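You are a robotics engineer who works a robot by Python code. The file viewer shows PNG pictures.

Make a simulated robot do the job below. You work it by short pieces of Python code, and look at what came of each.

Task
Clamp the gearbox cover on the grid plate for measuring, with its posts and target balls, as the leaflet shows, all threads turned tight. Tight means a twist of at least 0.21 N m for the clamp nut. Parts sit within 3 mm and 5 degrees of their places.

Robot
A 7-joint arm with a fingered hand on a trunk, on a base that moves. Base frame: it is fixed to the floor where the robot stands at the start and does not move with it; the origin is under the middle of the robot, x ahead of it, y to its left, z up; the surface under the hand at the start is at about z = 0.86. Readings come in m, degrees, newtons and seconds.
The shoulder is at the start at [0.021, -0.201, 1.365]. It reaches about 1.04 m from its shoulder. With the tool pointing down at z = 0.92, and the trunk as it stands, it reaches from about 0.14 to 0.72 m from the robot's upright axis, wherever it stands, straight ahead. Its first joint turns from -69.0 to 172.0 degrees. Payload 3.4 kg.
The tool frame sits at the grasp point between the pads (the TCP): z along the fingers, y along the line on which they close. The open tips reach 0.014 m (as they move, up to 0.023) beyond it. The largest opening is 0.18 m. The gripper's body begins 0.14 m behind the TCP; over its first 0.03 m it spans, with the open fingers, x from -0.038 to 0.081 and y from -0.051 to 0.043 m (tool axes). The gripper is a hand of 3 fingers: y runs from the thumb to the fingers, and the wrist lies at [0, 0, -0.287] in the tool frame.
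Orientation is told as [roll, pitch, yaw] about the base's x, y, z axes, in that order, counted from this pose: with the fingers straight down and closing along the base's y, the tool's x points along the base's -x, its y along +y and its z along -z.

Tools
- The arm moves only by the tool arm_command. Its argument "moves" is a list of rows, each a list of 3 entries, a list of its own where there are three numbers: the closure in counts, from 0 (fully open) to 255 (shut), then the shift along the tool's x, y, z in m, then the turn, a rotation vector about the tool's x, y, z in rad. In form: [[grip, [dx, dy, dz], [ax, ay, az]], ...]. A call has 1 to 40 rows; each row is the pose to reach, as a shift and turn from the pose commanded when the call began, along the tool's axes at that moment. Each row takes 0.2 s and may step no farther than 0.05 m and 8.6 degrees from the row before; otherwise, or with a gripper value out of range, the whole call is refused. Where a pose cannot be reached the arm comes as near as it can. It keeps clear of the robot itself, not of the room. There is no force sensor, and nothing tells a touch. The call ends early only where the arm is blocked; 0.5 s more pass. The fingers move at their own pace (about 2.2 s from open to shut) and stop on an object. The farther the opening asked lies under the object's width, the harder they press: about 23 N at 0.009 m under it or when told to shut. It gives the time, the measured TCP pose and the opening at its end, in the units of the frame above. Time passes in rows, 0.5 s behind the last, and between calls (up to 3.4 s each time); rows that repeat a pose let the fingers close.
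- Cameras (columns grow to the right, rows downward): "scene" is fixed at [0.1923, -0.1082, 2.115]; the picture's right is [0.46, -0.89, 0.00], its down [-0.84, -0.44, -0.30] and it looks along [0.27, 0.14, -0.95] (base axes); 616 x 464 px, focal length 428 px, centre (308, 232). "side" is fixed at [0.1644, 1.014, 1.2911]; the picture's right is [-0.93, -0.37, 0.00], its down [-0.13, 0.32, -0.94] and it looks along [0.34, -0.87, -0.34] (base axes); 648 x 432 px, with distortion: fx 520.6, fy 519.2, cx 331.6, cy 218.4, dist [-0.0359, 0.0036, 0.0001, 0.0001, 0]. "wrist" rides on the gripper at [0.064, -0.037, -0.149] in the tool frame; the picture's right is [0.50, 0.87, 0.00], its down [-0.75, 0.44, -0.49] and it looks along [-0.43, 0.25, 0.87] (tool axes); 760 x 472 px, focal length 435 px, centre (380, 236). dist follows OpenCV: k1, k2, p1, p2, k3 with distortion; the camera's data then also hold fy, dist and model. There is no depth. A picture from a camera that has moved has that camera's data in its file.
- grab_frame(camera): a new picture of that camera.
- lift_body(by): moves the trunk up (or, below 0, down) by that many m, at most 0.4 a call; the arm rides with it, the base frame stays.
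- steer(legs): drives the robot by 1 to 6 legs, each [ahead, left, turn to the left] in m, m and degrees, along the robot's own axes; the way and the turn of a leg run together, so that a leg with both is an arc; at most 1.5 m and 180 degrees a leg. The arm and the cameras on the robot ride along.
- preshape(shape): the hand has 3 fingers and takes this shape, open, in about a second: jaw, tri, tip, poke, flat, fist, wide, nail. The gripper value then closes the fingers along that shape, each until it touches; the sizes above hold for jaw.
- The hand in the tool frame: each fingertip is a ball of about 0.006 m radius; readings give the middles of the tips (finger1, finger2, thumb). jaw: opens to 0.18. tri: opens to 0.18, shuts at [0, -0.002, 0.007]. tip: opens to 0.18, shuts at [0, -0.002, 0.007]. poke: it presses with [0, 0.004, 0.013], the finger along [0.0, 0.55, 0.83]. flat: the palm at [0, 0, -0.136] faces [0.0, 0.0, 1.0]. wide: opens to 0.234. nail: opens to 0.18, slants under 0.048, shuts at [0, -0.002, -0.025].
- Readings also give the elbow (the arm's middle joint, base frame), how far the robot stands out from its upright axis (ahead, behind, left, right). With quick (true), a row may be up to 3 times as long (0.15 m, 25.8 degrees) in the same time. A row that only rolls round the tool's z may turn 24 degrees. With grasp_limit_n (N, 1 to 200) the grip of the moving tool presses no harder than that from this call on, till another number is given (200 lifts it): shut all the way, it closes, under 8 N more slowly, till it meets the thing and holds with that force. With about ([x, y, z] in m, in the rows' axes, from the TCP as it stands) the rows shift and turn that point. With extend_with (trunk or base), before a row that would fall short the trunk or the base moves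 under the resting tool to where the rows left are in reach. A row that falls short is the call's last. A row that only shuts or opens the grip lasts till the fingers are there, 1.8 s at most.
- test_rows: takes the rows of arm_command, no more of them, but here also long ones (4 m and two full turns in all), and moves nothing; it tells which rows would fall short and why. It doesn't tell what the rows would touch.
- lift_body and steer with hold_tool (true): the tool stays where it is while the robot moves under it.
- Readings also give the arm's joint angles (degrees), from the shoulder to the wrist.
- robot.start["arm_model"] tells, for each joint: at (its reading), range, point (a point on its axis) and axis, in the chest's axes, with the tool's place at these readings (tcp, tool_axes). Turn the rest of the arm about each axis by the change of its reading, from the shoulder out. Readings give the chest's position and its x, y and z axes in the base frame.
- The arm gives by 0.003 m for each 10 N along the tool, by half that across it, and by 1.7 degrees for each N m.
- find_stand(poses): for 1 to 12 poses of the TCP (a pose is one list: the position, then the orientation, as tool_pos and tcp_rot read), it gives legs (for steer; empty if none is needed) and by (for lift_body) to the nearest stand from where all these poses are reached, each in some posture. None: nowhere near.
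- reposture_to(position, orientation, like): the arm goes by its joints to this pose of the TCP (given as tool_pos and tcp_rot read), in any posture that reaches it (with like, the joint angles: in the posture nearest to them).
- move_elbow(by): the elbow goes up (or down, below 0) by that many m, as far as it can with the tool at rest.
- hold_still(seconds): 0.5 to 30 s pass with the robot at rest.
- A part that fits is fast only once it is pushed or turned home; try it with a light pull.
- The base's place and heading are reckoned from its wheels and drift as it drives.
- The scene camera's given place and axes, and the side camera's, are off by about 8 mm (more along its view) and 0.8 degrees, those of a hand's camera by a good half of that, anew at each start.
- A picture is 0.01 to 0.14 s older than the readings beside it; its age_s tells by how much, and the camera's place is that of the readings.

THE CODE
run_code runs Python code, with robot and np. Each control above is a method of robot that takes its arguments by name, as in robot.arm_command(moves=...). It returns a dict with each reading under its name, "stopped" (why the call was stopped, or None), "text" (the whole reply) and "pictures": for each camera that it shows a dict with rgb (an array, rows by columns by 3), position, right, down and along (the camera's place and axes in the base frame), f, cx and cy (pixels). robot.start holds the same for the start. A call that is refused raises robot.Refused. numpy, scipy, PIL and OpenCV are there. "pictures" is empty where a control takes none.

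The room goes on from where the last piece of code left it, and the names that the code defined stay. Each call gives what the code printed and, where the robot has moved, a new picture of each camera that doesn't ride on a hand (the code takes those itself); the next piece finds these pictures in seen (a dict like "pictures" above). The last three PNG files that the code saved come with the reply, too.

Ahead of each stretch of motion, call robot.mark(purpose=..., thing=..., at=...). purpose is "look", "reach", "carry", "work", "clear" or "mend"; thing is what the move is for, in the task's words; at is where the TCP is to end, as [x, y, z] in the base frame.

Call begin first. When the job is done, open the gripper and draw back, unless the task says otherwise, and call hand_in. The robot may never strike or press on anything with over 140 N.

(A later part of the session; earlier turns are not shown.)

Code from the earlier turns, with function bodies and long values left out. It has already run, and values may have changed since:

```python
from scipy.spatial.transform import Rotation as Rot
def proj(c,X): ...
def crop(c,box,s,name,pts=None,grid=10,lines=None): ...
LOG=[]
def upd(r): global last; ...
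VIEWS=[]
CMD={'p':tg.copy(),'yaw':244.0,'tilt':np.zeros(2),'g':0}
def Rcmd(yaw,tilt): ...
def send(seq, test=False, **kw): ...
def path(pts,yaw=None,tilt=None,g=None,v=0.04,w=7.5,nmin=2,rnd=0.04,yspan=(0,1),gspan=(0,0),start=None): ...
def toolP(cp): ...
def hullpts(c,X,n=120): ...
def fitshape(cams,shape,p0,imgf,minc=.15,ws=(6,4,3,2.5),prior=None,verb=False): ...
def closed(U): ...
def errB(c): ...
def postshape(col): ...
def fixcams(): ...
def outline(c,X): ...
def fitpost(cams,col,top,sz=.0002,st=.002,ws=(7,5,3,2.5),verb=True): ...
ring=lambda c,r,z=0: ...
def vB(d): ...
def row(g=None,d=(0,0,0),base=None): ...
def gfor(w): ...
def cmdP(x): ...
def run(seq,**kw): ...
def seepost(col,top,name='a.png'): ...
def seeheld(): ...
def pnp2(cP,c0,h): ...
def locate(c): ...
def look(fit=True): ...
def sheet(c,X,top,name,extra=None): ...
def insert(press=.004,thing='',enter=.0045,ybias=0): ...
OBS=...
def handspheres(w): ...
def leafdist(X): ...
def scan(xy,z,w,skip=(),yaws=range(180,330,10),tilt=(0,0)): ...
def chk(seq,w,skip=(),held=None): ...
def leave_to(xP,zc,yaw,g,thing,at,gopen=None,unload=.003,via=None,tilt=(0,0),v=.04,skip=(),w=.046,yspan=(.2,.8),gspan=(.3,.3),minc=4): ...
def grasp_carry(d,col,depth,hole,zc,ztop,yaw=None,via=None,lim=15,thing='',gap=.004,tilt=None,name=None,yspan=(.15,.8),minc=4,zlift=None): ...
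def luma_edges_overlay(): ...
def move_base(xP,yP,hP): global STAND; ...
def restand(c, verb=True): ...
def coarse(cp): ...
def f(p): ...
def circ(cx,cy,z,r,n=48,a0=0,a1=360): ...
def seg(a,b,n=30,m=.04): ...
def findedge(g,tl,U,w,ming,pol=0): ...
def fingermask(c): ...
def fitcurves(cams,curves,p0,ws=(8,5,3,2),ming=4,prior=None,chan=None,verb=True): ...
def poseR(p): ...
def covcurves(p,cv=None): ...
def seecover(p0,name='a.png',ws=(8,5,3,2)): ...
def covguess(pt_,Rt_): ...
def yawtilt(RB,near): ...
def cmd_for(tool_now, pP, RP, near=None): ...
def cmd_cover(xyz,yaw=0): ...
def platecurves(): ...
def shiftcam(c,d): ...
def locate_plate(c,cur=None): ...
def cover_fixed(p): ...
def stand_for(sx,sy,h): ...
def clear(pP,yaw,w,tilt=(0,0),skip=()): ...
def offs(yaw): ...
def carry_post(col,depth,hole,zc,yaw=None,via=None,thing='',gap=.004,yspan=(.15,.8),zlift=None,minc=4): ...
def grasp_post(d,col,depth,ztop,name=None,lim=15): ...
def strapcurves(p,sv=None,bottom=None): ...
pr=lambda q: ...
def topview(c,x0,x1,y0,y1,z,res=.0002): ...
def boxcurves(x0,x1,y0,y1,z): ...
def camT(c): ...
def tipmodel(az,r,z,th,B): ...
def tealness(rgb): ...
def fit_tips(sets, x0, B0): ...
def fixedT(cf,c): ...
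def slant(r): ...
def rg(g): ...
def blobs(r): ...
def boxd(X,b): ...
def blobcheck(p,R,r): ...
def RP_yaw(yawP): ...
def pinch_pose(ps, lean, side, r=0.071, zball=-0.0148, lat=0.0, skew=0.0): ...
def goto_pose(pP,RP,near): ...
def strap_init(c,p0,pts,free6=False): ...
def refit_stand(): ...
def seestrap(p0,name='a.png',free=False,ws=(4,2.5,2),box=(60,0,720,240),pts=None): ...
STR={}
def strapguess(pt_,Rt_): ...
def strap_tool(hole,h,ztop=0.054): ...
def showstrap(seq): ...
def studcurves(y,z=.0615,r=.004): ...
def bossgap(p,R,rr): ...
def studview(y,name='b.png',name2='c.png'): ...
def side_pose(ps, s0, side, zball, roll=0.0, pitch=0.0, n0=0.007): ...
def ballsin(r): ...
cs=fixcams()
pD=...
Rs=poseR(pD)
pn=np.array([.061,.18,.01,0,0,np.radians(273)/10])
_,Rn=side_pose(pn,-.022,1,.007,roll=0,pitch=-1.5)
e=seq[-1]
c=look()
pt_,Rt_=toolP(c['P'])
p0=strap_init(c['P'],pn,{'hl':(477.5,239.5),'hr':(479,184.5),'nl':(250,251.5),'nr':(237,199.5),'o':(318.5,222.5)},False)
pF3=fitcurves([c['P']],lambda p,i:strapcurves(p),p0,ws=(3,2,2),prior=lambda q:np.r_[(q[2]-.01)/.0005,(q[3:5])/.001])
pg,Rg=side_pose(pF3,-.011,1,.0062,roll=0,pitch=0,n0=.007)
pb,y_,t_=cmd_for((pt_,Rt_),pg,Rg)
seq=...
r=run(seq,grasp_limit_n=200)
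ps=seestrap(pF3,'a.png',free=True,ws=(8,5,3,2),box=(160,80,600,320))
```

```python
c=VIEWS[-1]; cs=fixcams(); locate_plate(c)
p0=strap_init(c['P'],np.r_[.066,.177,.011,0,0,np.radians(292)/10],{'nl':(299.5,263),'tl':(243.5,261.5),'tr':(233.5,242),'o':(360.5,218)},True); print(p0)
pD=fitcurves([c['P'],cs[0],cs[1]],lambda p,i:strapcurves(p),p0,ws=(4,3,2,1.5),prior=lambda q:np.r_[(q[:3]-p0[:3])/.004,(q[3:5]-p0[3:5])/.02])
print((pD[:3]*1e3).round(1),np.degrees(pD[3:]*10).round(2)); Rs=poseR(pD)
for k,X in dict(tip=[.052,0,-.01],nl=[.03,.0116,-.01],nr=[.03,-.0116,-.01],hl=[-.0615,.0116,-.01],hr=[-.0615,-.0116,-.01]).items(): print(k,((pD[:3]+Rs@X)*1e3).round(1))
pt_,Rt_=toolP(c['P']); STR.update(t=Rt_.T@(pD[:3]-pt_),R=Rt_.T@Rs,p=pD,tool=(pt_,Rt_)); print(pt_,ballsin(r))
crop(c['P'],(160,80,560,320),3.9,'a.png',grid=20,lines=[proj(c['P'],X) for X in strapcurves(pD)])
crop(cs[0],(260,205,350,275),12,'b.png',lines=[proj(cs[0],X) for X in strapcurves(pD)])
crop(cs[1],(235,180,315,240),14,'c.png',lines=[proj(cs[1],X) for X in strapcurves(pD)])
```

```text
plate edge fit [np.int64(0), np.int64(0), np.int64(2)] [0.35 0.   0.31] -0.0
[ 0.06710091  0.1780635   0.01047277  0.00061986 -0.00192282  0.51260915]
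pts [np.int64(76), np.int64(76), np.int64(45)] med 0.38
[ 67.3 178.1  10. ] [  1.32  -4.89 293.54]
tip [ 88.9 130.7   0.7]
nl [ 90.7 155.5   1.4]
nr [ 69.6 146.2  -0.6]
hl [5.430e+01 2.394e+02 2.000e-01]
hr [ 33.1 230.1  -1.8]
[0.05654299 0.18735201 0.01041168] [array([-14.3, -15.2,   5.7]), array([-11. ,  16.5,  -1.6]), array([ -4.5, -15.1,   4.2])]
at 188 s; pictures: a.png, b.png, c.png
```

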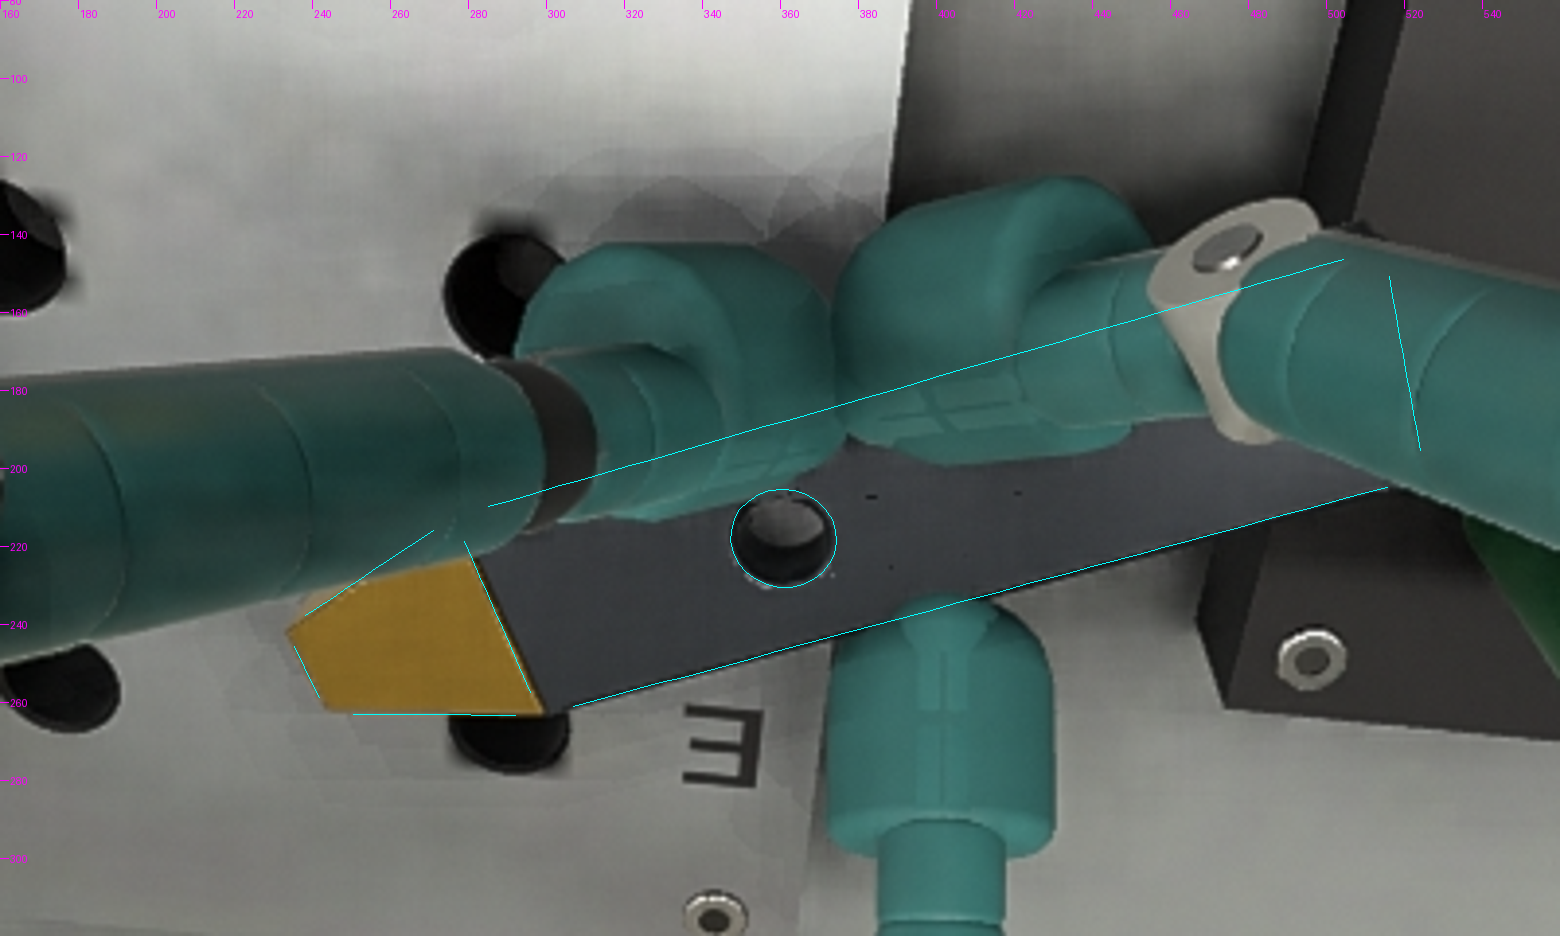

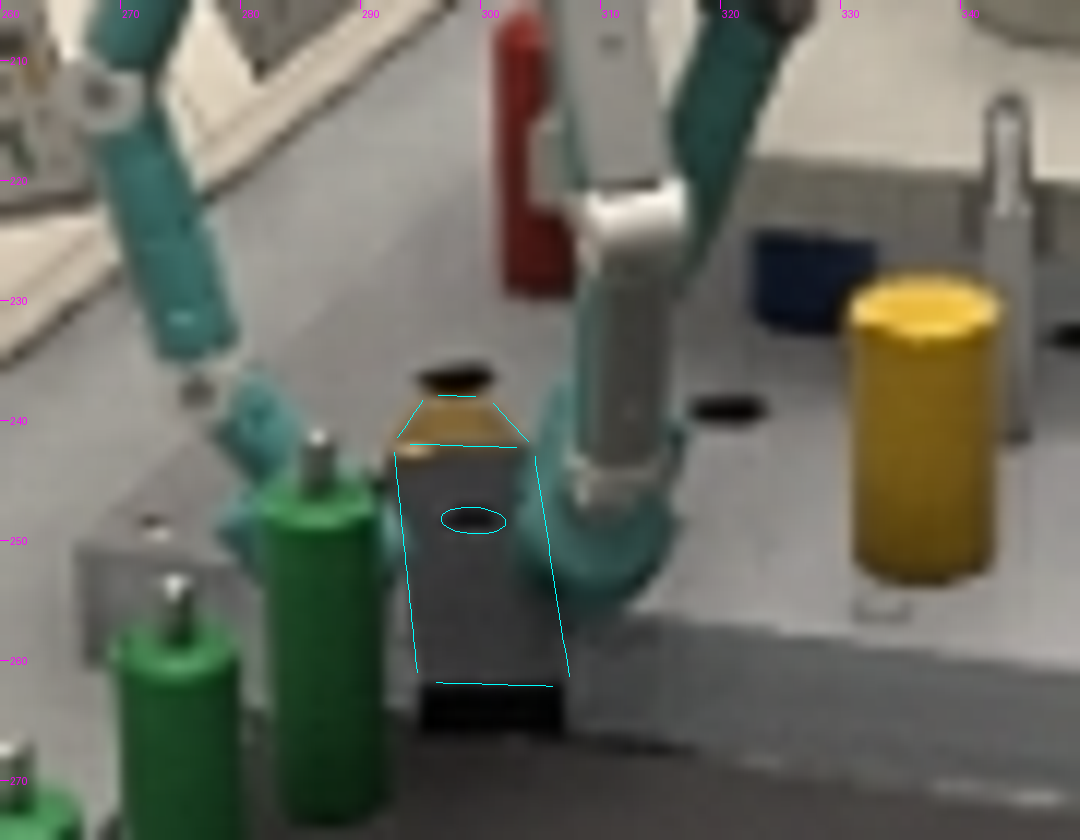

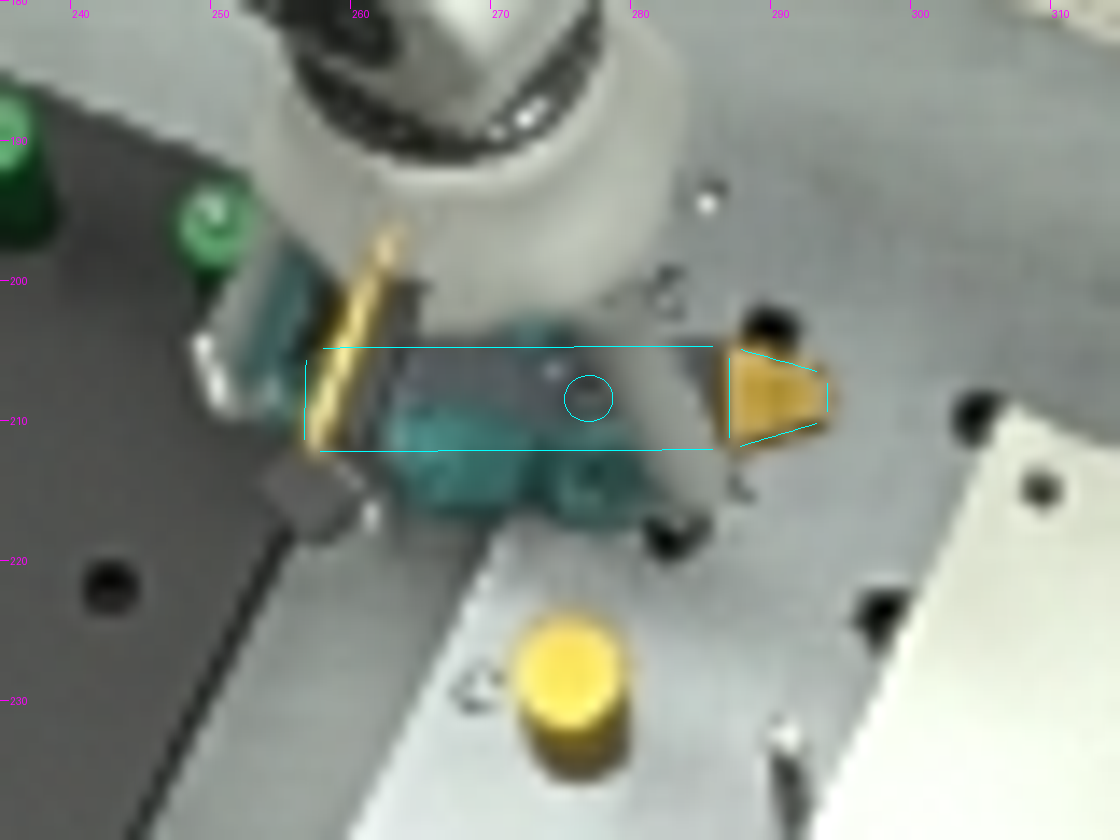

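```python
print(len(LOG), type(LOG[0]))
for L in LOG:
    try:
        t=np.array(L['fingertips']); az=np.radians([30,150,270])
        rad=t[:,0]*np.cos(az)+t[:,1]*np.sin(az); lat=-t[:,0]*np.sin(az)+t[:,1]*np.cos(az)
        print(L['time'],L['grip_width'],'r',(rad*1e3).round(1),'lat',(lat*1e3).round(1),'z',(t[:,2]*1e3).round(1))
    except Exception as e: print('x',e); break
```

```text
84 <class 'dict'>
2.5 0.1798 r [95.4 96.3 95.8] lat [-0.2  0.3 -0.6] z [7.8 7.  6.8]
7.2 0.1798 r [95.4 96.3 95.8] lat [-0.2  0.3 -0.6] z [7.8 7.  6.8]
9.5 0.0427 r [28.9 28.7 28. ] lat [-0.5  0.4 -0.1] z [8.3 8.3 7.4]
12.3 0.0207 r [14.5 16.1 14.8] lat [-0.2 -0.5 -0.6] z [7.4 7.3 6. ]
15.2 0.0207 r [15.6 16.1 14.8] lat [ 0.1 -0.5 -0.6] z [7.  7.3 6. ]
16.3 0.0207 r [15.6 16.1 14.8] lat [ 0.1 -0.5 -0.6] z [7.  7.3 6. ]
17.2 0.0208 r [15.6 16.1 14.8] lat [ 0.1 -0.5 -0.6] z [7.  7.3 6. ]
17.9 0.0219 r [13.9 16.1 14.8] lat [ 0.1 -0.5 -0.6] z [6.5 7.3 6. ]
18.7 0.0214 r [15.9 16.1 14.8] lat [-0.2 -0.5 -0.6] z [7.5 7.3 6. ]
20.1 0.0434 r [28.6 27.6 28.3] lat [0.2 0.2 0.2] z [6.8 8.1 7.2]
23.2 0.0429 r [28.6 27.6 28.3] lat [0.2 0.2 0.2] z [6.8 8.1 7.2]
25.9 0.0214 r [17.3 15.5 15.6] lat [1.2 0.6 0.9] z [6.6 7.  5.7]
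29.1 0.0212 r [17.3 15.5 15.6] lat [1.2 0.6 0.9] z [6.6 7.  5.7]
30.6 0.0236 r [16.7 14.6 13.7] lat [ 0.1  1.5 -0.8] z [6.5 5.7 4.9]
31.5 0.0232 r [16.7 15.6 13.7] lat [ 0.1 -0.5 -0.8] z [6.5 8.  4.9]
32.3 0.0232 r [16.7 15.6 13.7] lat [ 0.1 -0.5 -0.8] z [6.5 8.  4.9]
33.3 0.0232 r [16.7 15.6 13.7] lat [ 0.1 -0.5 -0.8] z [6.5 8.  4.9]
34.1 0.0233 r [16.7 15.6 13.7] lat [ 0.1 -0.5 -0.8] z [6.5 8.  4.9]
35.5 0.0455 r [28.5 28.7 28.4] lat [ 0.   0.3 -0.5] z [7.  6.9 7.1]
39.3 0.0467 r [29.1 28.7 28.1] lat [-0.2  0.3 -1. ] z [6.4 6.9 6.4]
41.8 0.0225 r [16.9 13.6 14.5] lat [ 0.4 -0.6 -0.1] z [6.6 6.8 6.3]
45.0 0.0226 r [16.9 13.3 15.7] lat [ 0.4 -1.1 -0.4] z [6.6 7.5 5.9]
46.2 0.0225 r [16.9 13.3 15.7] lat [ 0.4 -1.1 -0.4] z [6.6 7.5 5.9]
47.2 0.0234 r [16.5 14.2 15.7] lat [ 0.3  0.4 -0.4] z [5.7 7.3 5.9]
48.6 0.045 r [27.8 29.2 29.5] lat [-0.6  0.1  0. ] z [6.7 6.9 7.5]
53.2 0.0466 r [27.8 29.2 30.1] lat [-0.6  0.1 -0.6] z [6.7 6.9 7.3]
55.7 0.0212 r [17.2 12.8 15.5] lat [ 0.4  0.2 -0.7] z [7.6 6.3 6. ]
60.5 0.0217 r [17.1 12.  15.5] lat [-0.3 -2.1 -0.7] z [6.8 7.4 6. ]
61.9 0.0217 r [17.1 13.3 15.5] lat [-0.3  0.1 -0.7] z [6.8 7.6 6. ]
63.0 0.022 r [17.4 12.6 15.5] lat [ 0.7  0.4 -0.7] z [5.8 6.9 6. ]
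64.5 0.0424 r [27.7 28.8 28.4] lat [ 0.6 -0.2 -0.7] z [7.8 8.  7.1]
68.6 0.0413 r [27.3 26.8 26.4] lat [ 0.2 -0.2  0.2] z [7.  8.5 6.9]
71.0 0.0171 r [15.3 12.5 11.3] lat [ 0.4 -0.6  0. ] z [6.4 7.4 6.3]
74.5 0.017 r [15.8 12.5 11.3] lat [ 0.4 -0.6  0. ] z [6.8 7.4 6.3]
75.8 0.0173 r [15.3 12.5 11.3] lat [ 0.7 -0.6  0. ] z [6.5 7.4 6.3]
76.7 0.0173 r [13.9 11.5 13.1] lat [1.2 0.2 0. ] z [6.4 8.  6.3]
78.2 0.0394 r [25.  25.1 25.2] lat [0.2 1.2 0. ] z [7.1 7.3 7.2]
82.2 0.0432 r [27.7 28.3 27.5] lat [-0.8  0.  -0.4] z [6.7 7.3 7. ]
84.7 0.0188 r [14.9 12.  13.6] lat [ 0.6 -1.2  0.3] z [6.8 7.7 5.6]
88.9 0.0193 r [15.  12.4 13.6] lat [-1.2 -1.6  0.3] z [5.3 5.9 5.6]
89.9 0.0193 r [15.  12.4 13.6] lat [-1.2 -1.6  0.3] z [5.3 5.9 5.6]
90.9 0.0193 r [15.  11.7 13.6] lat [-1.2 -0.9  0.3] z [5.3 5.7 5.6]
92.3 0.0404 r [26.2 26.4 25.8] lat [0.1 0.8 0. ] z [7.6 6.7 7. ]
96.9 0.0396 r [27.7 26.  25.8] lat [0.8 0.6 0. ] z [7.8 8.4 7. ]
99.3 0.0168 r [13.4 13.5 12.7] lat [ 0.  -1.2  0.4] z [7.5 6.3 5.5]
102.7 0.017 r [13.4 12.6 12.7] lat [ 0.  -0.1  0.4] z [7.5 7.1 5.5]
103.9 0.0172 r [13.4 12.6 14. ] lat [ 0.  -0.1  0. ] z [7.5 7.1 6.8]
104.8 0.0177 r [13.4 12.6 14. ] lat [ 0.  -0.1  0. ] z [7.5 7.1 6.8]
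107.8 0.0739 r [42.7 44.5 43.8] lat [-0.4  0.3  0.1] z [7.  7.2 8.3]
110.6 0.0739 r [42.7 44.5 43.8] lat [-0.4  0.3  0.1] z [7.  7.2 8.3]
113.6 0.0725 r [42.7 42.6 43.3] lat [-0.4  0.  -0.5] z [7.  6.7 8.1]
116.7 0.0454 r [29.4 28.1 25.7] lat [0.3 0.5 0. ] z [7.9 7.6 5.9]
118.7 0.045 r [29.4 29.5 25.7] lat [ 0.3 -0.7  0. ] z [7.9 7.3 5.9]
124.7 0.0441 r [30.  29.5 25.5] lat [ 1.4 -0.7  0. ] z [7.3 7.3 6.2]
126.6 0.0441 r [30.  29.5 25.5] lat [ 1.4 -0.7  0. ] z [7.3 7.3 6.2]
127.4 0.0437 r [30.  29.5 25.1] lat [ 1.4 -0.7 -0.4] z [7.3 7.3 8.2]
130.2 0.0737 r [43.8 43.  42.9] lat [ 0.2 -0.7  0.6] z [7.2 6.5 6.8]
132.2 0.0737 r [42.9 43.  42.9] lat [ 0.5 -0.7  0.6] z [7.2 6.5 6.8]
135.2 0.045 r [28.3 29.4 28.9] lat [-0.4 -0.1 -0.2] z [8.  7.3 8.3]
137.5 0.0178 r [14.2 18.6 12.6] lat [-0.8 -0.8  0.2] z [6.6 6.9 6.4]
141.3 0.0188 r [14.2 18.6 11.7] lat [-0.8 -0.8  0.3] z [6.6 6.9 6. ]
142.6 0.0192 r [14.2 18.6 13. ] lat [-0.8  0.4  1. ] z [6.6 6.3 5.8]
143.5 0.0204 r [14.2 18.8 13. ] lat [-0.8  1.   1. ] z [6.6 5.6 5.8]
145.0 0.0435 r [28.3 27.6 27.8] lat [-0.  -0.   0.1] z [7.3 6.5 6.4]
148.2 0.0462 r [29.5 28.7 30.2] lat [ 0.5 -0.3 -0.3] z [6.8 7.1 7.4]
150.8 0.0222 r [12.4 15.7 16.5] lat [ 0.  -0.2  0.5] z [6.2 6.4 6. ]
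156.5 0.023 r [13.7 15.1 16.5] lat [0.3 1.4 0.5] z [6.7 6.1 6. ]
157.6 0.023 r [13.7 15.1 16.5] lat [0.3 1.4 0.5] z [6.7 6.1 6. ]
158.7 0.0228 r [13.7 15.1 16.5] lat [0.3 1.4 0.5] z [6.7 6.1 6. ]
160.2 0.0429 r [27.8 27.6 27.4] lat [-0.1 -0.2  0.2] z [6.6 7.7 6.6]
162.6 0.1438 r [77.2 78.5 78. ] lat [-0.   0.5  0.1] z [7.9 6.6 7.9]
164.0 0.1438 r [77.2 78.5 78. ] lat [-0.   0.5  0.1] z [7.9 6.6 7.9]
166.4 0.1224 r [69.  59.5 69.7] lat [ 1.1 -0.4  0.2] z [8.  7.7 7.8]
167.9 0.1268 r [70.5 57.6 70.4] lat [0.7 0.3 0.7] z [7.5 9.3 7.7]
172.1 0.1159 r [71.7 53.  68.4] lat [ 3.3 -1.2 -0.6] z [6.6 7.5 7.3]
173.4 0.118 r [71.7 54.4 69.5] lat [ 3.3 -0.1 -0.5] z [6.6 8.1 6.7]
174.6 0.1148 r [64.4 64.  63.5] lat [-0.5 -0.   0. ] z [6.7 7.8 6.4]
176.8 0.061 r [37.2 37.1 37.5] lat [-0.6 -0.5 -0.2] z [7.2 7.2 7.5]
178.0 0.061 r [37.2 37.1 37.5] lat [-0.6 -0.5 -0.2] z [7.2 7.2 7.5]
178.8 0.0605 r [35.4 37.1 37.5] lat [-0.5 -0.5 -0.2] z [7.1 7.2 7.5]
180.8 0.0304 r [19.1 24.5 22. ] lat [-0.7 -0.2  0.2] z [8.  8.3 7.3]
182.3 0.0236 r [ 3.4 26.  10.7] lat [-5.3  1.   0. ] z [2.6 8.  3.9]
185.0 0.0591 r [35.4 36.4 35.4] lat [-0.5  1.3 -0.5] z [9.  6.3 7.3]
187.5 0.0281 r [ 3.7 22.3 12.4] lat [-8.8 -4.9  0.3] z [1.1 5.4 2.5]
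at 188 s; pictures: none, as the robot has not moved
```

```python
def side_pose(ps,s0,side,zball,single='thumb',skew=0.,n0=.006,tilt=(0,0)):
    # one digit alone on the strap's left (side=+1) or right (-1); the tool's axis n0 towards the pair
    h=ps[5]*10; ax=np.array([np.cos(h),np.sin(h),0]); n=np.array([-ax[1],ax[0],0])*side
    yawP=np.degrees(h)+90*side+skew-dict(finger2=30,finger1=150,thumb=270)[single]
    R=Rot.from_rotvec(np.radians([tilt[0],tilt[1],0])).as_matrix()@RP_yaw(yawP); M=ps[:3]+ax*s0-n*n0; M[2]=zball
    return M-R@np.array([0,0,.0024]),R
def allclear(p,R,w):
    S=handspheres(w); X=p+S[:,:3]@R.T; out={}
    for n,(x,y,rr,h) in OBS.items():
        d=np.hypot(np.maximum(np.hypot(X[:,0]-x,X[:,1]-y)-rr,0),np.maximum(X[:,2]-h,0))-S[:,3]
        if d.min()<.015: out[n]=round(float(d.min()*1e3),1)
    return out
pD0=pD.copy(); pD0[3:5]=0
for single,side in(('thumb',-1),('finger1',1),('thumb',1)):
    for s0 in(-.008,-.012,-.016):
        p_,R_=side_pose(pD0,s0,side,.0068,single); print(single,side,s0,(p_*1e3).round(0),round(goto_pose(p_,R_,250)[1]),allclear(p_,R_,.052))
    pE=np.array([0,.1,.054,0,0,np.radians(270)/10]); p_,R_=side_pose(pE,-.012,side,.051,single); print('  at C2',round(goto_pose(p_,R_,250)[1]),allclear(p_,R_,.036),allclear(p_,R_,.05))
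```

```text
thumb -1 -0.008 [ 70. 188.   9.] 299 {'g3': 1.5, 'C1': 2.8}
thumb -1 -0.012 [ 68. 192.   9.] 299 {'g3': -1.4, 'C1': 4.2}
thumb -1 -0.016 [ 66. 195.   9.] 299 {'g3': -4.1, 'C1': 6.2}
  at C2 275 {'stud2': 9.7, 'B2': 2.9, 'C1': 2.8} {'B2': -1.4, 'C1': 3.8}
finger1 1 -0.008 [ 59. 183.   9.] 239 {}
finger1 1 -0.012 [ 57. 187.   9.] 239 {}
finger1 1 -0.016 [ 55. 190.   9.] 239 {}
  at C2 215 {'stud2': 9.7, 'B2': 10.2, 'C1': 2.8} {'B2': 10.5, 'C1': 3.8}
thumb 1 -0.008 [ 59. 183.   9.] 119 {}
thumb 1 -0.012 [ 57. 187.   9.] 119 {}
thumb 1 -0.016 [ 55. 190.   9.] 119 {}
  at C2 95 {'stud2': 9.7, 'B2': 10.2, 'C1': 2.8} {'B2': 10.5, 'C1': 3.8}
at 188 s; pictures: none, as the robot has not moved
```

```python
pg,Rg=side_pose(pD0,-.012,1,.0068,'thumb'); pb,y_,t_=goto_pose(pg,Rg,120); t_=np.zeros(2)
for z in(.03,.04,.05): print(z,min(clear([pg[0],pg[1],z],y,.054)[1] for y in range(120,345,5)))
def spin(start,yaw,step=22.):
    g,p,y0,t=start; n=int(np.ceil(abs(yaw-y0)/step+.5)); u=np.r_[.5,np.ones(n-2),.5] if n>2 else np.ones(n)
    if abs(yaw-y0)/u.sum()>23.5: u=np.r_[.5,np.ones(n-1),.5]
    return [(g,p,y0+(yaw-y0)*f,t) for f in np.cumsum(u)/u.sum()]
up=cmdP([pg[0],pg[1],.042])
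seq=[row(200,(0,0,.002)),row(180,(0,0,.006)),(180,(CMD['p']+up)/2+[0,0,.003],CMD['yaw']-2,CMD['tilt']/2),(180,up,CMD['yaw']-8,t_)]
seq+=spin(seq[-1],y_); seq+=[(180,up-[0,0,.01],y_,t_),(180,up-[0,0,.018],y_,t_)]
print(send(seq,test=True),[round(s[2]) for s in seq])
```

```text
0.03 -3.6
0.04 -1.3
0.05 2.5
would fall short: row 13, 14, 15, 16, 17 (row 13: joint 7 at its end (1 is at the shoulder); short by 0.0 m and 163.0 degrees; another posture of the arm reaches the last pose; with extend_with the robot looks for a place from which the rows are in reach) [342, 342, 340, 334, 323, 302, 280, 258, 237, 215, 194, 172, 151, 129, 119, 119, 119]
at 188 s; pictures: scene, side
```

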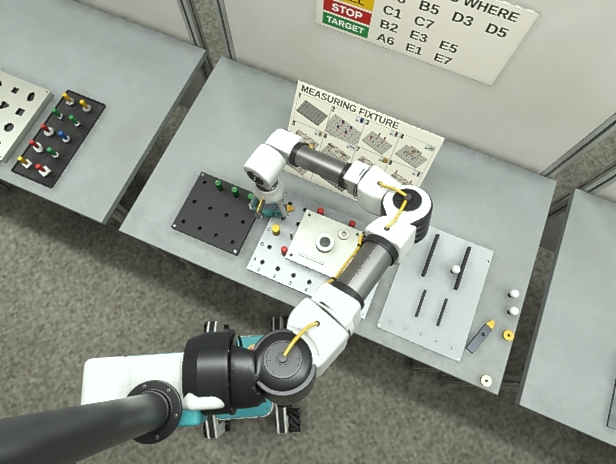

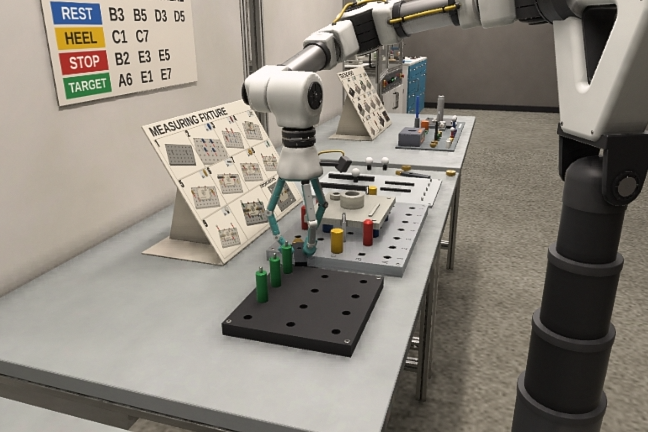

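```python
def send(seq,test=False,**kw):
    # seq: list of (g,p,yaw,tilt) absolute in the base frame
    R_=Rcmd(CMD['yaw'],CMD['tilt']); p_=CMD['p']; rows=[]; pv=np.zeros(3)
    for g,p,y,t in seq:
        v=Rot.from_matrix(R_.T@Rcmd(y,t)).as_rotvec(); a=np.linalg.norm(v)
        if a>1e-6: v=min([v*(1+k*2*np.pi/a) for k in(-1,0,1)],key=lambda u:np.linalg.norm(u-pv))
        pv=v; rows.append([int(round(g)),(R_.T@(np.array(p)-p_)).tolist(),v.tolist()])
    if test: return robot.test_rows(moves=rows)['text'].split('\n')[0]
    r=robot.arm_command(moves=rows,**kw)
    g,p,y,t=seq[-1]; CMD.update(p=np.array(p,float),yaw=float(y),tilt=np.array(t,float),g=int(round(g)))
    upd(r)
    if r['stopped']: print('STOPPED',r['text'])
    return r
up=cmdP([.066,.176,.045]); hv=cmdP([pg[0],pg[1],.024])
print(min(clear([.066,.176,.045],y,.054)[1] for y in range(120,345,5)))
seq=[row(200,(0,0,.002)),row(180,(0,0,.007)),(180,(CMD['p']+up)/2+[0,0,.005],CMD['yaw']-2,CMD['tilt']/2),(180,up,CMD['yaw']-8,t_)]
seq+=spin(seq[-1],y_+6); seq+=[(180,(up+hv)/2+[0,0,.003],y_,t_),(180,hv,y_,t_)]
print(chk(seq,.054)); r=run(seq)
ps=seestrap(pD0,'a.png',free=False,ws=(10,6,3,2),box=(100,40,660,400)); print(STR['tool'][0]-pg)
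```

```text
3.7
('C1', 2.1, 11)
{'stopped': None, 'time': 191.6, 'tool_pos': [0.5496, 0.1975, 0.9128], 'tcp_rot': [0.1, -0.1, 119.0], 'grip_width': 0.0523} q [70.1, 47.9, -86.1, 98.7, -105.3, 81.2, 54.8]
holes 2 rms 0.008 tool shift mm [ 0.9  1.6 -1.1]
pts [np.int64(139)] med 0.18
strap [ 64.5 175.2   9.4] [ -0.     0.   281.13] tool [ 57.1 189.2  25.1] in tool [15.8 -1.1 15.7]
[3.43102694e-05 2.43630040e-03 1.59230468e-02]
at 192 s; pictures: scene, side, a.png
```

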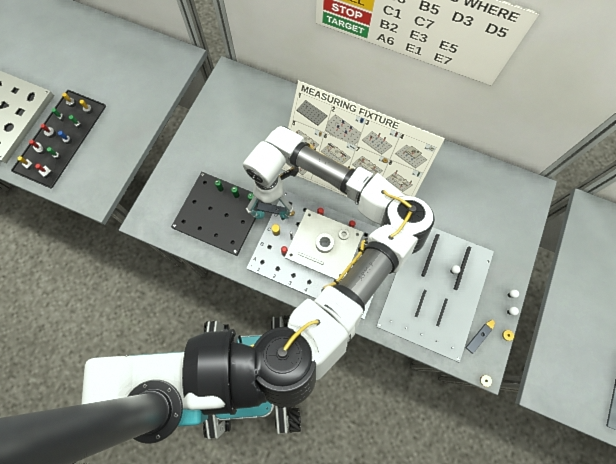

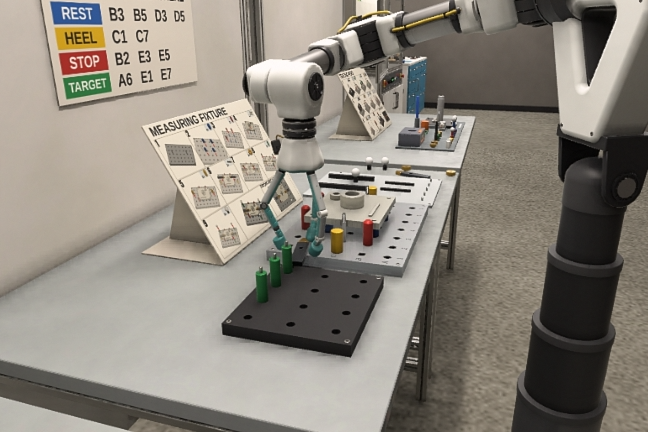

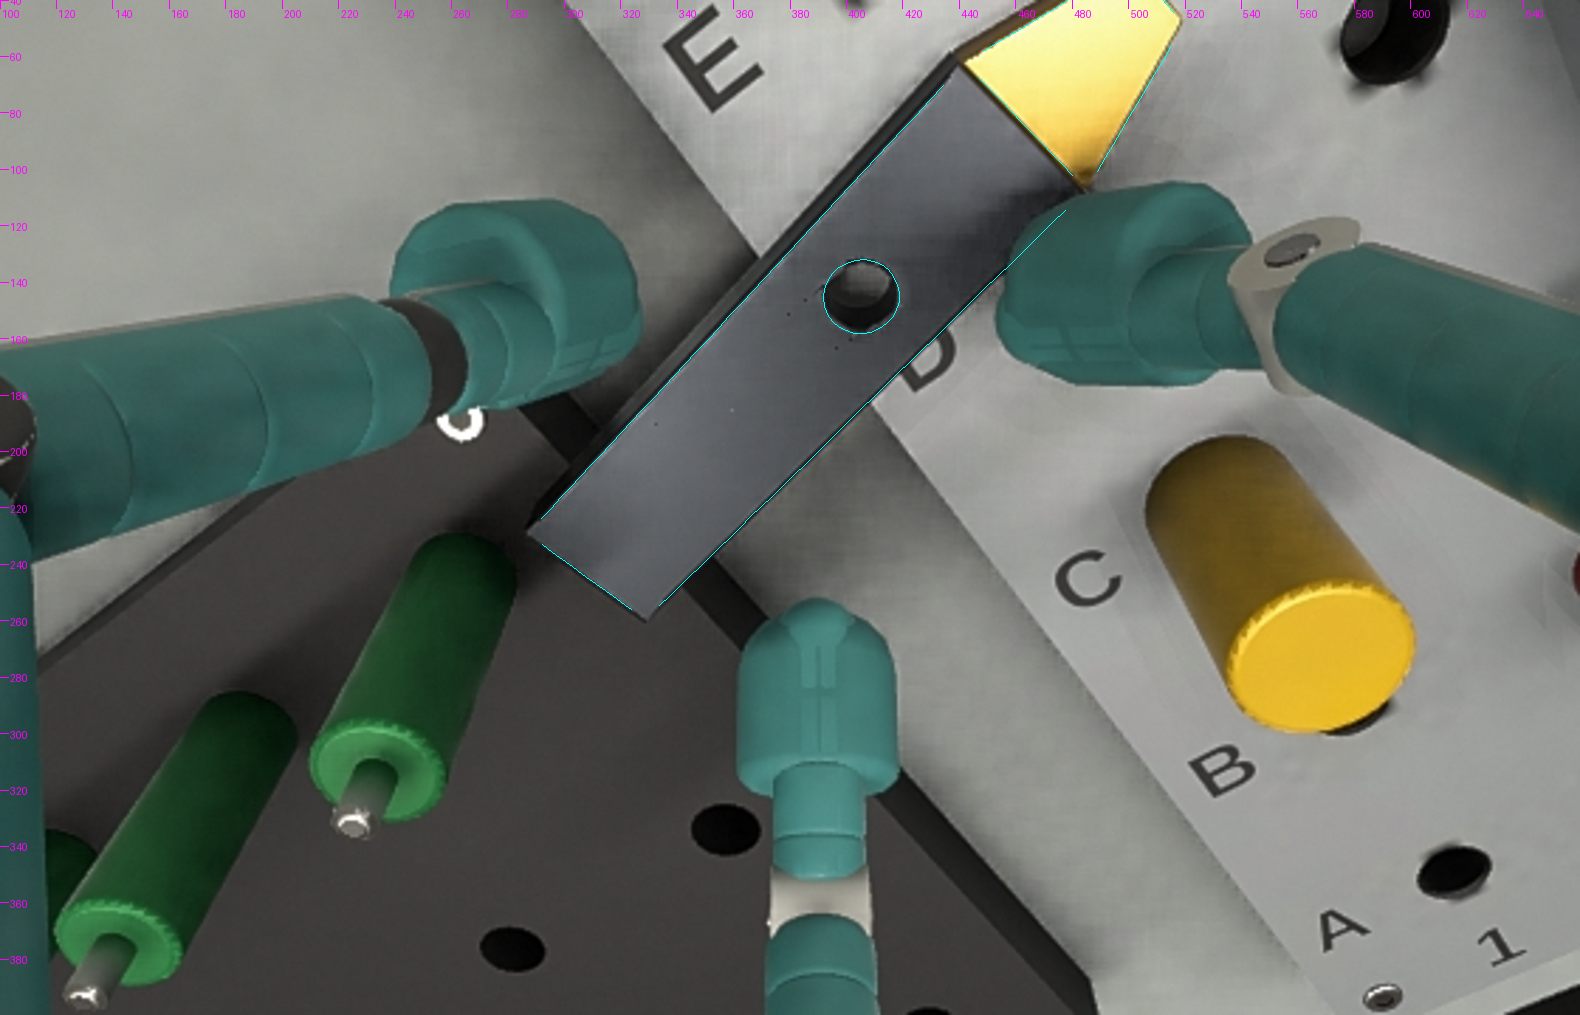

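```python
pF4=ps.copy(); pt_,Rt_=STR['tool']
pg,Rg=side_pose(pF4,-.012,1,.0062,'thumb'); pb,y_,t_=cmd_for((pt_,Rt_),pg,Rg); print(pg,y_,t_,allclear(pg,Rg,.052)); t_=np.zeros(2)
seq=path([pb+[0,0,.008],pb],yaw=y_,tilt=t_,v=.008,yspan=(0,.6),nmin=4)
r=run(seq); print(r['fingertips'],np.array(r['tool_pos'])-CMD['p'])
ps=seestrap(pF4,'a.png',free=False,ws=(6,3,2),box=(100,40,660,400)); print(STR['tool'][0]-pg, ballsin(r))
```

```text
[0.05629852 0.1858631  0.0086    ] 105.79079227934568 [-0.00399734  0.02685544] {}
{'stopped': None, 'time': 192.9, 'tool_pos': [0.549, 0.193, 0.8963], 'tcp_rot': [0.0, -0.1, 106.2], 'grip_width': 0.0522} q [67.9, 48.1, -85.5, 98.1, -106.9, 80.1, 66.9]
[[0.0279, 0.0166, 0.0067], [-0.0279, 0.017, 0.0071], [-0.0005, -0.0325, 0.0081]] [ 0.00221887 -0.00044833  0.00078044]
no holes
pts [np.int64(137)] med 0.24
strap [ 63.7 174.7   9.5] [  0.    -0.   281.12] tool [ 56.6 184.6   8.9] in tool [11.1 -5.  -0.6]
[ 0.00032168 -0.00126735  0.00027672] [array([ 16.9, -21.6,  -2.6]), array([-38.9, -22.1,  -2.9]), array([-11.6,  27.5,  -3.8])]
at 193 s; pictures: scene, side, a.png
```

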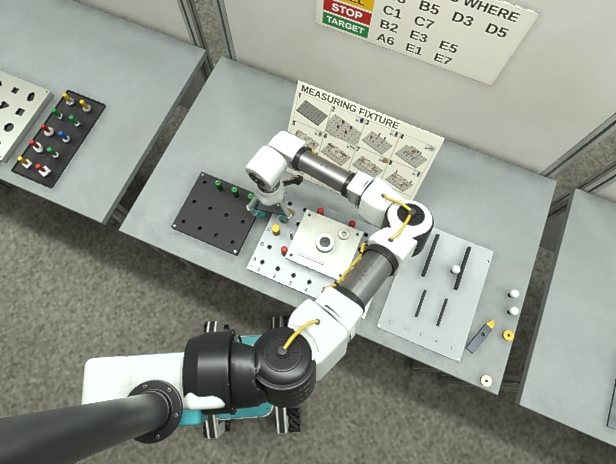

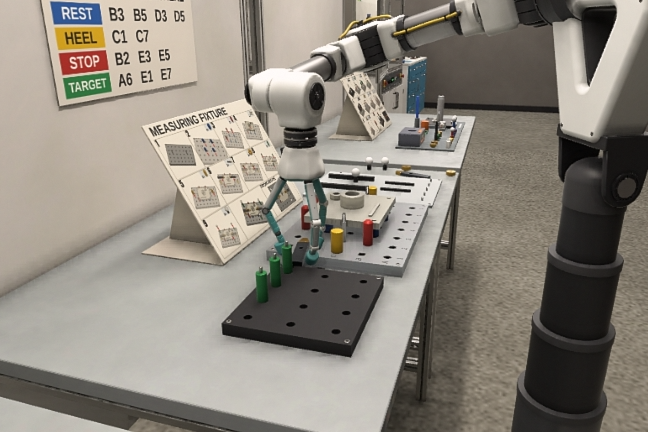

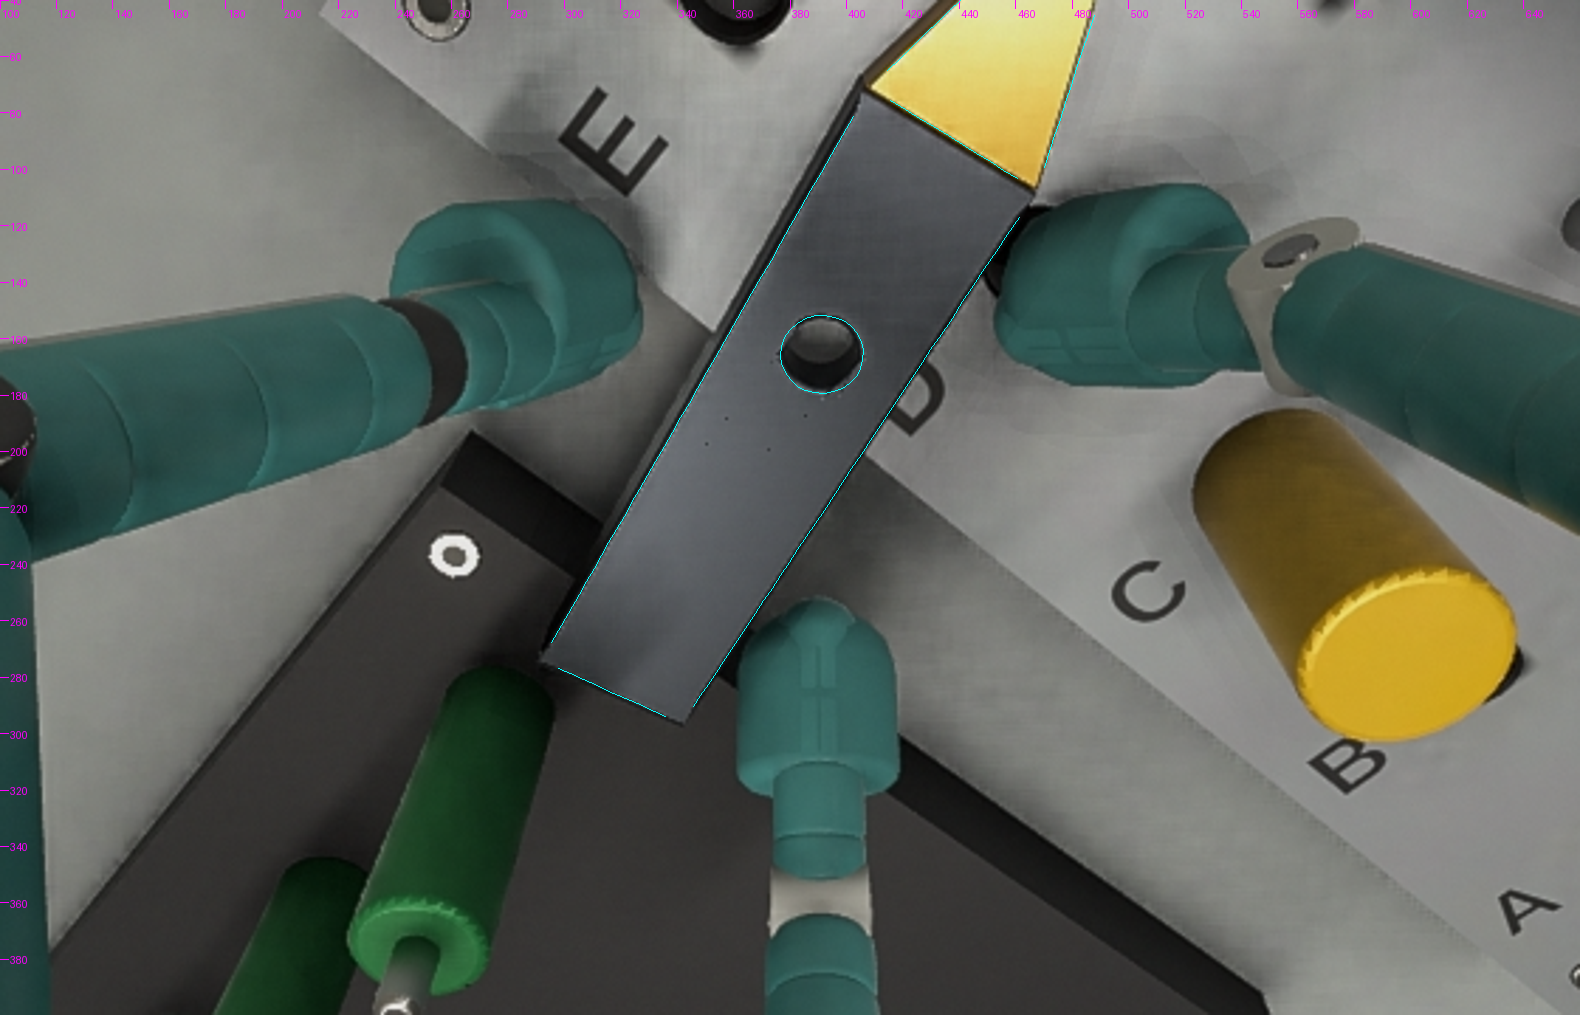

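```python
dd=(0,0,-.0012)
r=run([row(180,dd),row(255,dd),row(255,dd),row(255,dd)],grasp_limit_n=6); print(r['fingertips'],np.array(r['tool_pos'])-CMD['p'])
ps=seestrap(ps,'a.png',free=True,ws=(6,3,2),box=(200,20,600,320)); print(STR['tool'][0]-pg, ballsin(r))
```

```text
{'stopped': None, 'time': 194.9, 'tool_pos': [0.5497, 0.1945, 0.8959], 'tcp_rot': [0.0, -0.1, 106.2], 'grip_width': 0.0314} q [67.8, 47.9, -85.5, 98.0, -107.0, 80.0, 66.9]
[[0.0205, 0.0129, 0.0066], [-0.0151, 0.0111, 0.0061], [-0.0001, -0.0209, 0.0075]] [0.00291887 0.00105167 0.00158044]
no holes
pts [np.int64(89)] med 0.47
strap [ 62.9 174.5   9.8] [ -0.43   2.23 280.57] tool [ 56.4 185.8   7.9] in tool [12.3 -4.2 -1.9]
[ 0.00014038 -0.00010511 -0.00071488] [array([  8.4, -16.8,  -4.5]), array([-27.2, -15.4,  -3.8]), array([-12.6,  16.8,  -3.9])]
at 195 s; pictures: scene, side, a.png
```

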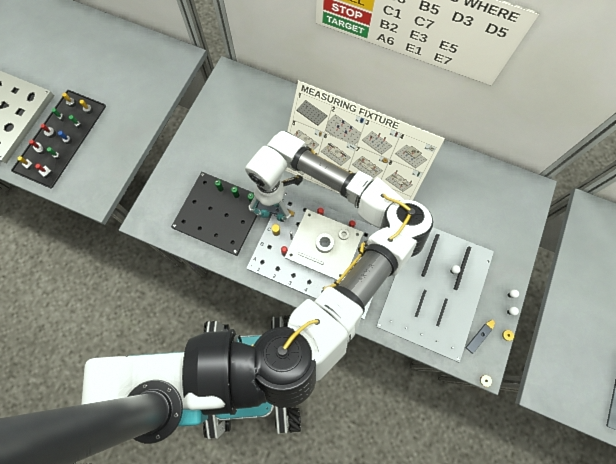

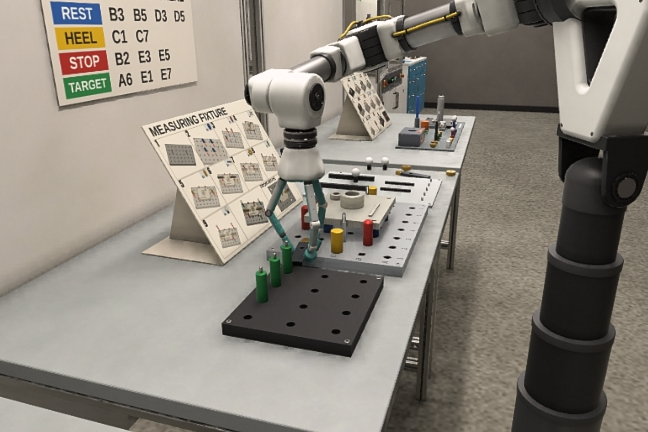

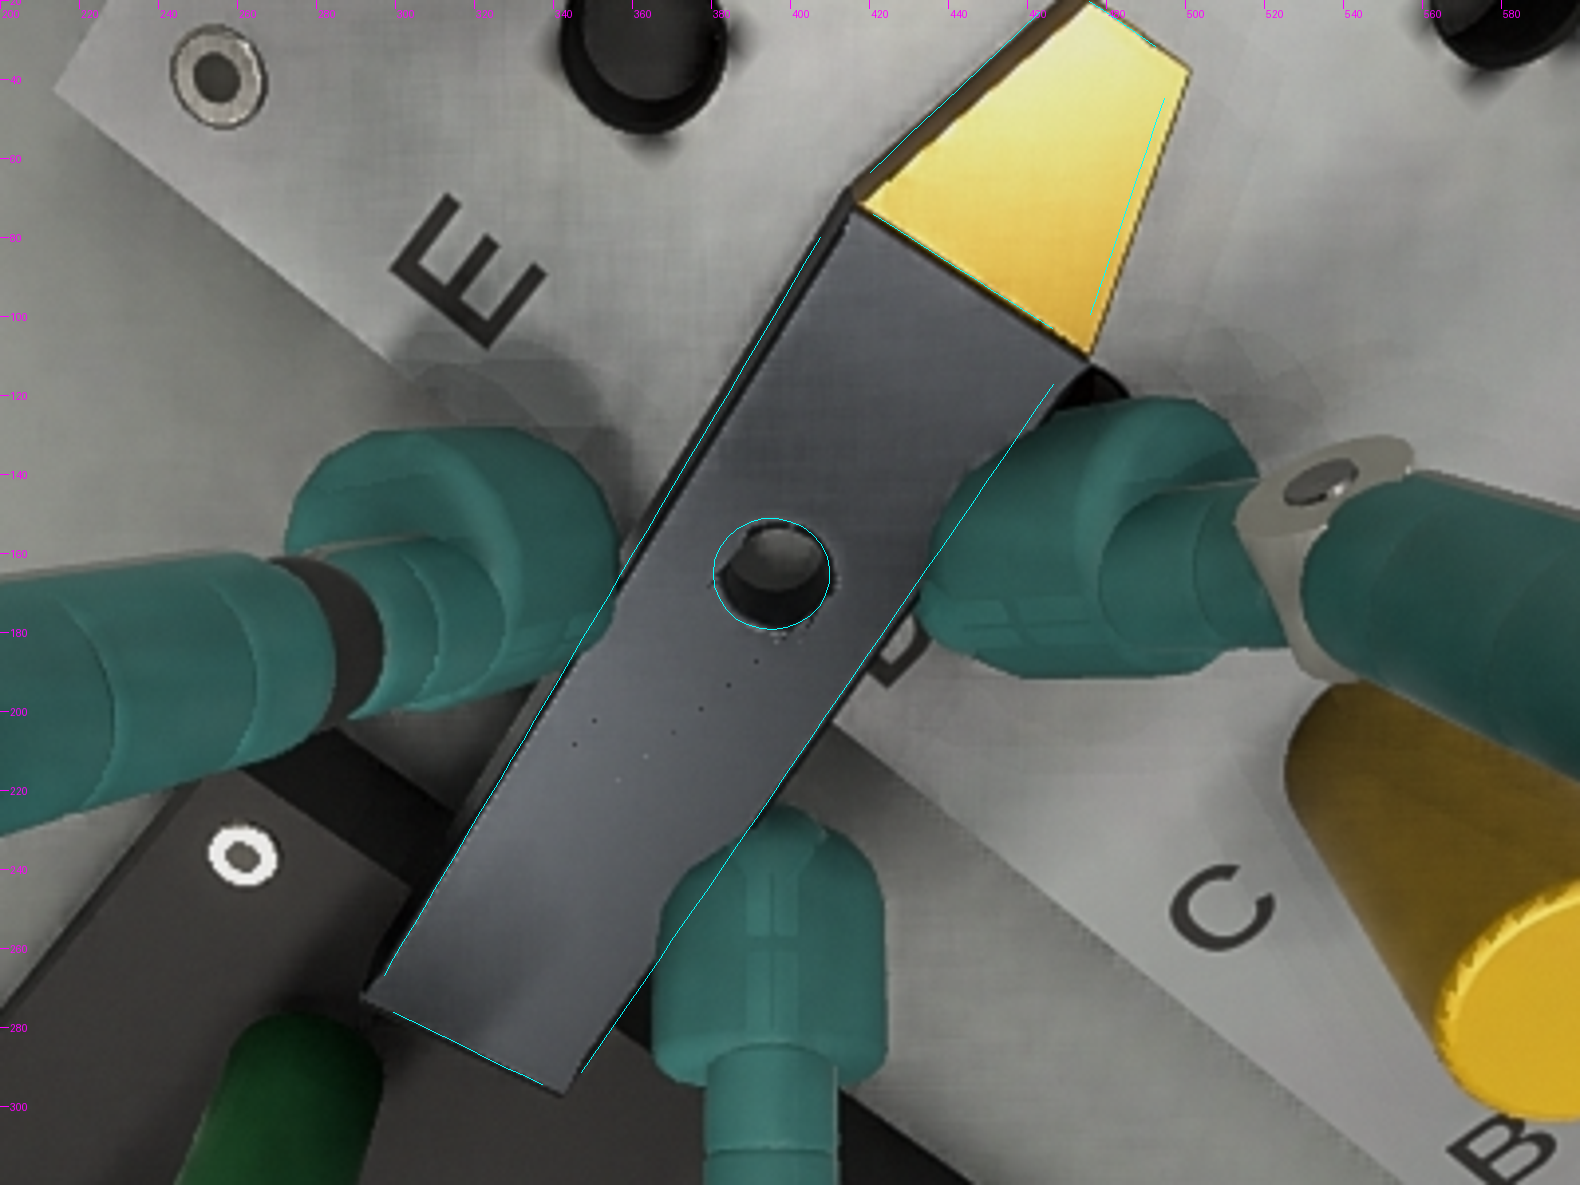

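```python
ps=strap_init(VIEWS[-1]['P'],ps,{'nl':(415.5,71.5),'nr':(476,111.5),'hl':(291.5,272),'hr':(342.5,297),'o':(397,166)},False)
pt_,Rt_=STR['tool']; STR.update(t=Rt_.T@(ps[:3]-pt_),R=Rt_.T@poseR(ps))
robot.mark(purpose='carry',thing='clamp strap',at=[float(x) for x in cmdP([-.006,.112,.052])])
r=run([row(255,(0,0,.003)),row(255,(0,-.001,.010)),row(255,(0,-.002,.018)),row(255,(0,-.002,.025))]); print(r['fingertips'])
ps=seestrap(strapguess,'a.png',free=True,ws=(3,2,2),box=(200,20,600,320)); print(ballsin(r))
cs=fixcams(); crop(cs[0],(260,205,350,275),12,'b.png',lines=[proj(cs[0],X) for X in strapcurves(ps)])
```

```text
{'stopped': None, 'time': 196.3, 'tool_pos': [0.55, 0.1926, 0.9199], 'tcp_rot': [0.0, -0.2, 106.2], 'grip_width': 0.0313} q [70.5, 49.0, -85.7, 99.8, -104.9, 81.7, 67.4]
[[0.021, 0.0116, 0.0055], [-0.0151, 0.0096, 0.0065], [0.0, -0.0205, 0.0077]]
no holes
pts [np.int64(119)] med 0.16
strap [ 63.9 172.2  33.4] [  1.97  -1.45 -80.81] tool [ 57.1 183.3  33. ] in tool [12.2 -4.4 -0.4]
[array([  9.3, -15.7,  -0.4]), array([-26.8, -15. ,  -2.4]), array([-12.7,  15.5,  -4.1])]
at 196 s; pictures: scene, side, a.png, b.png
```

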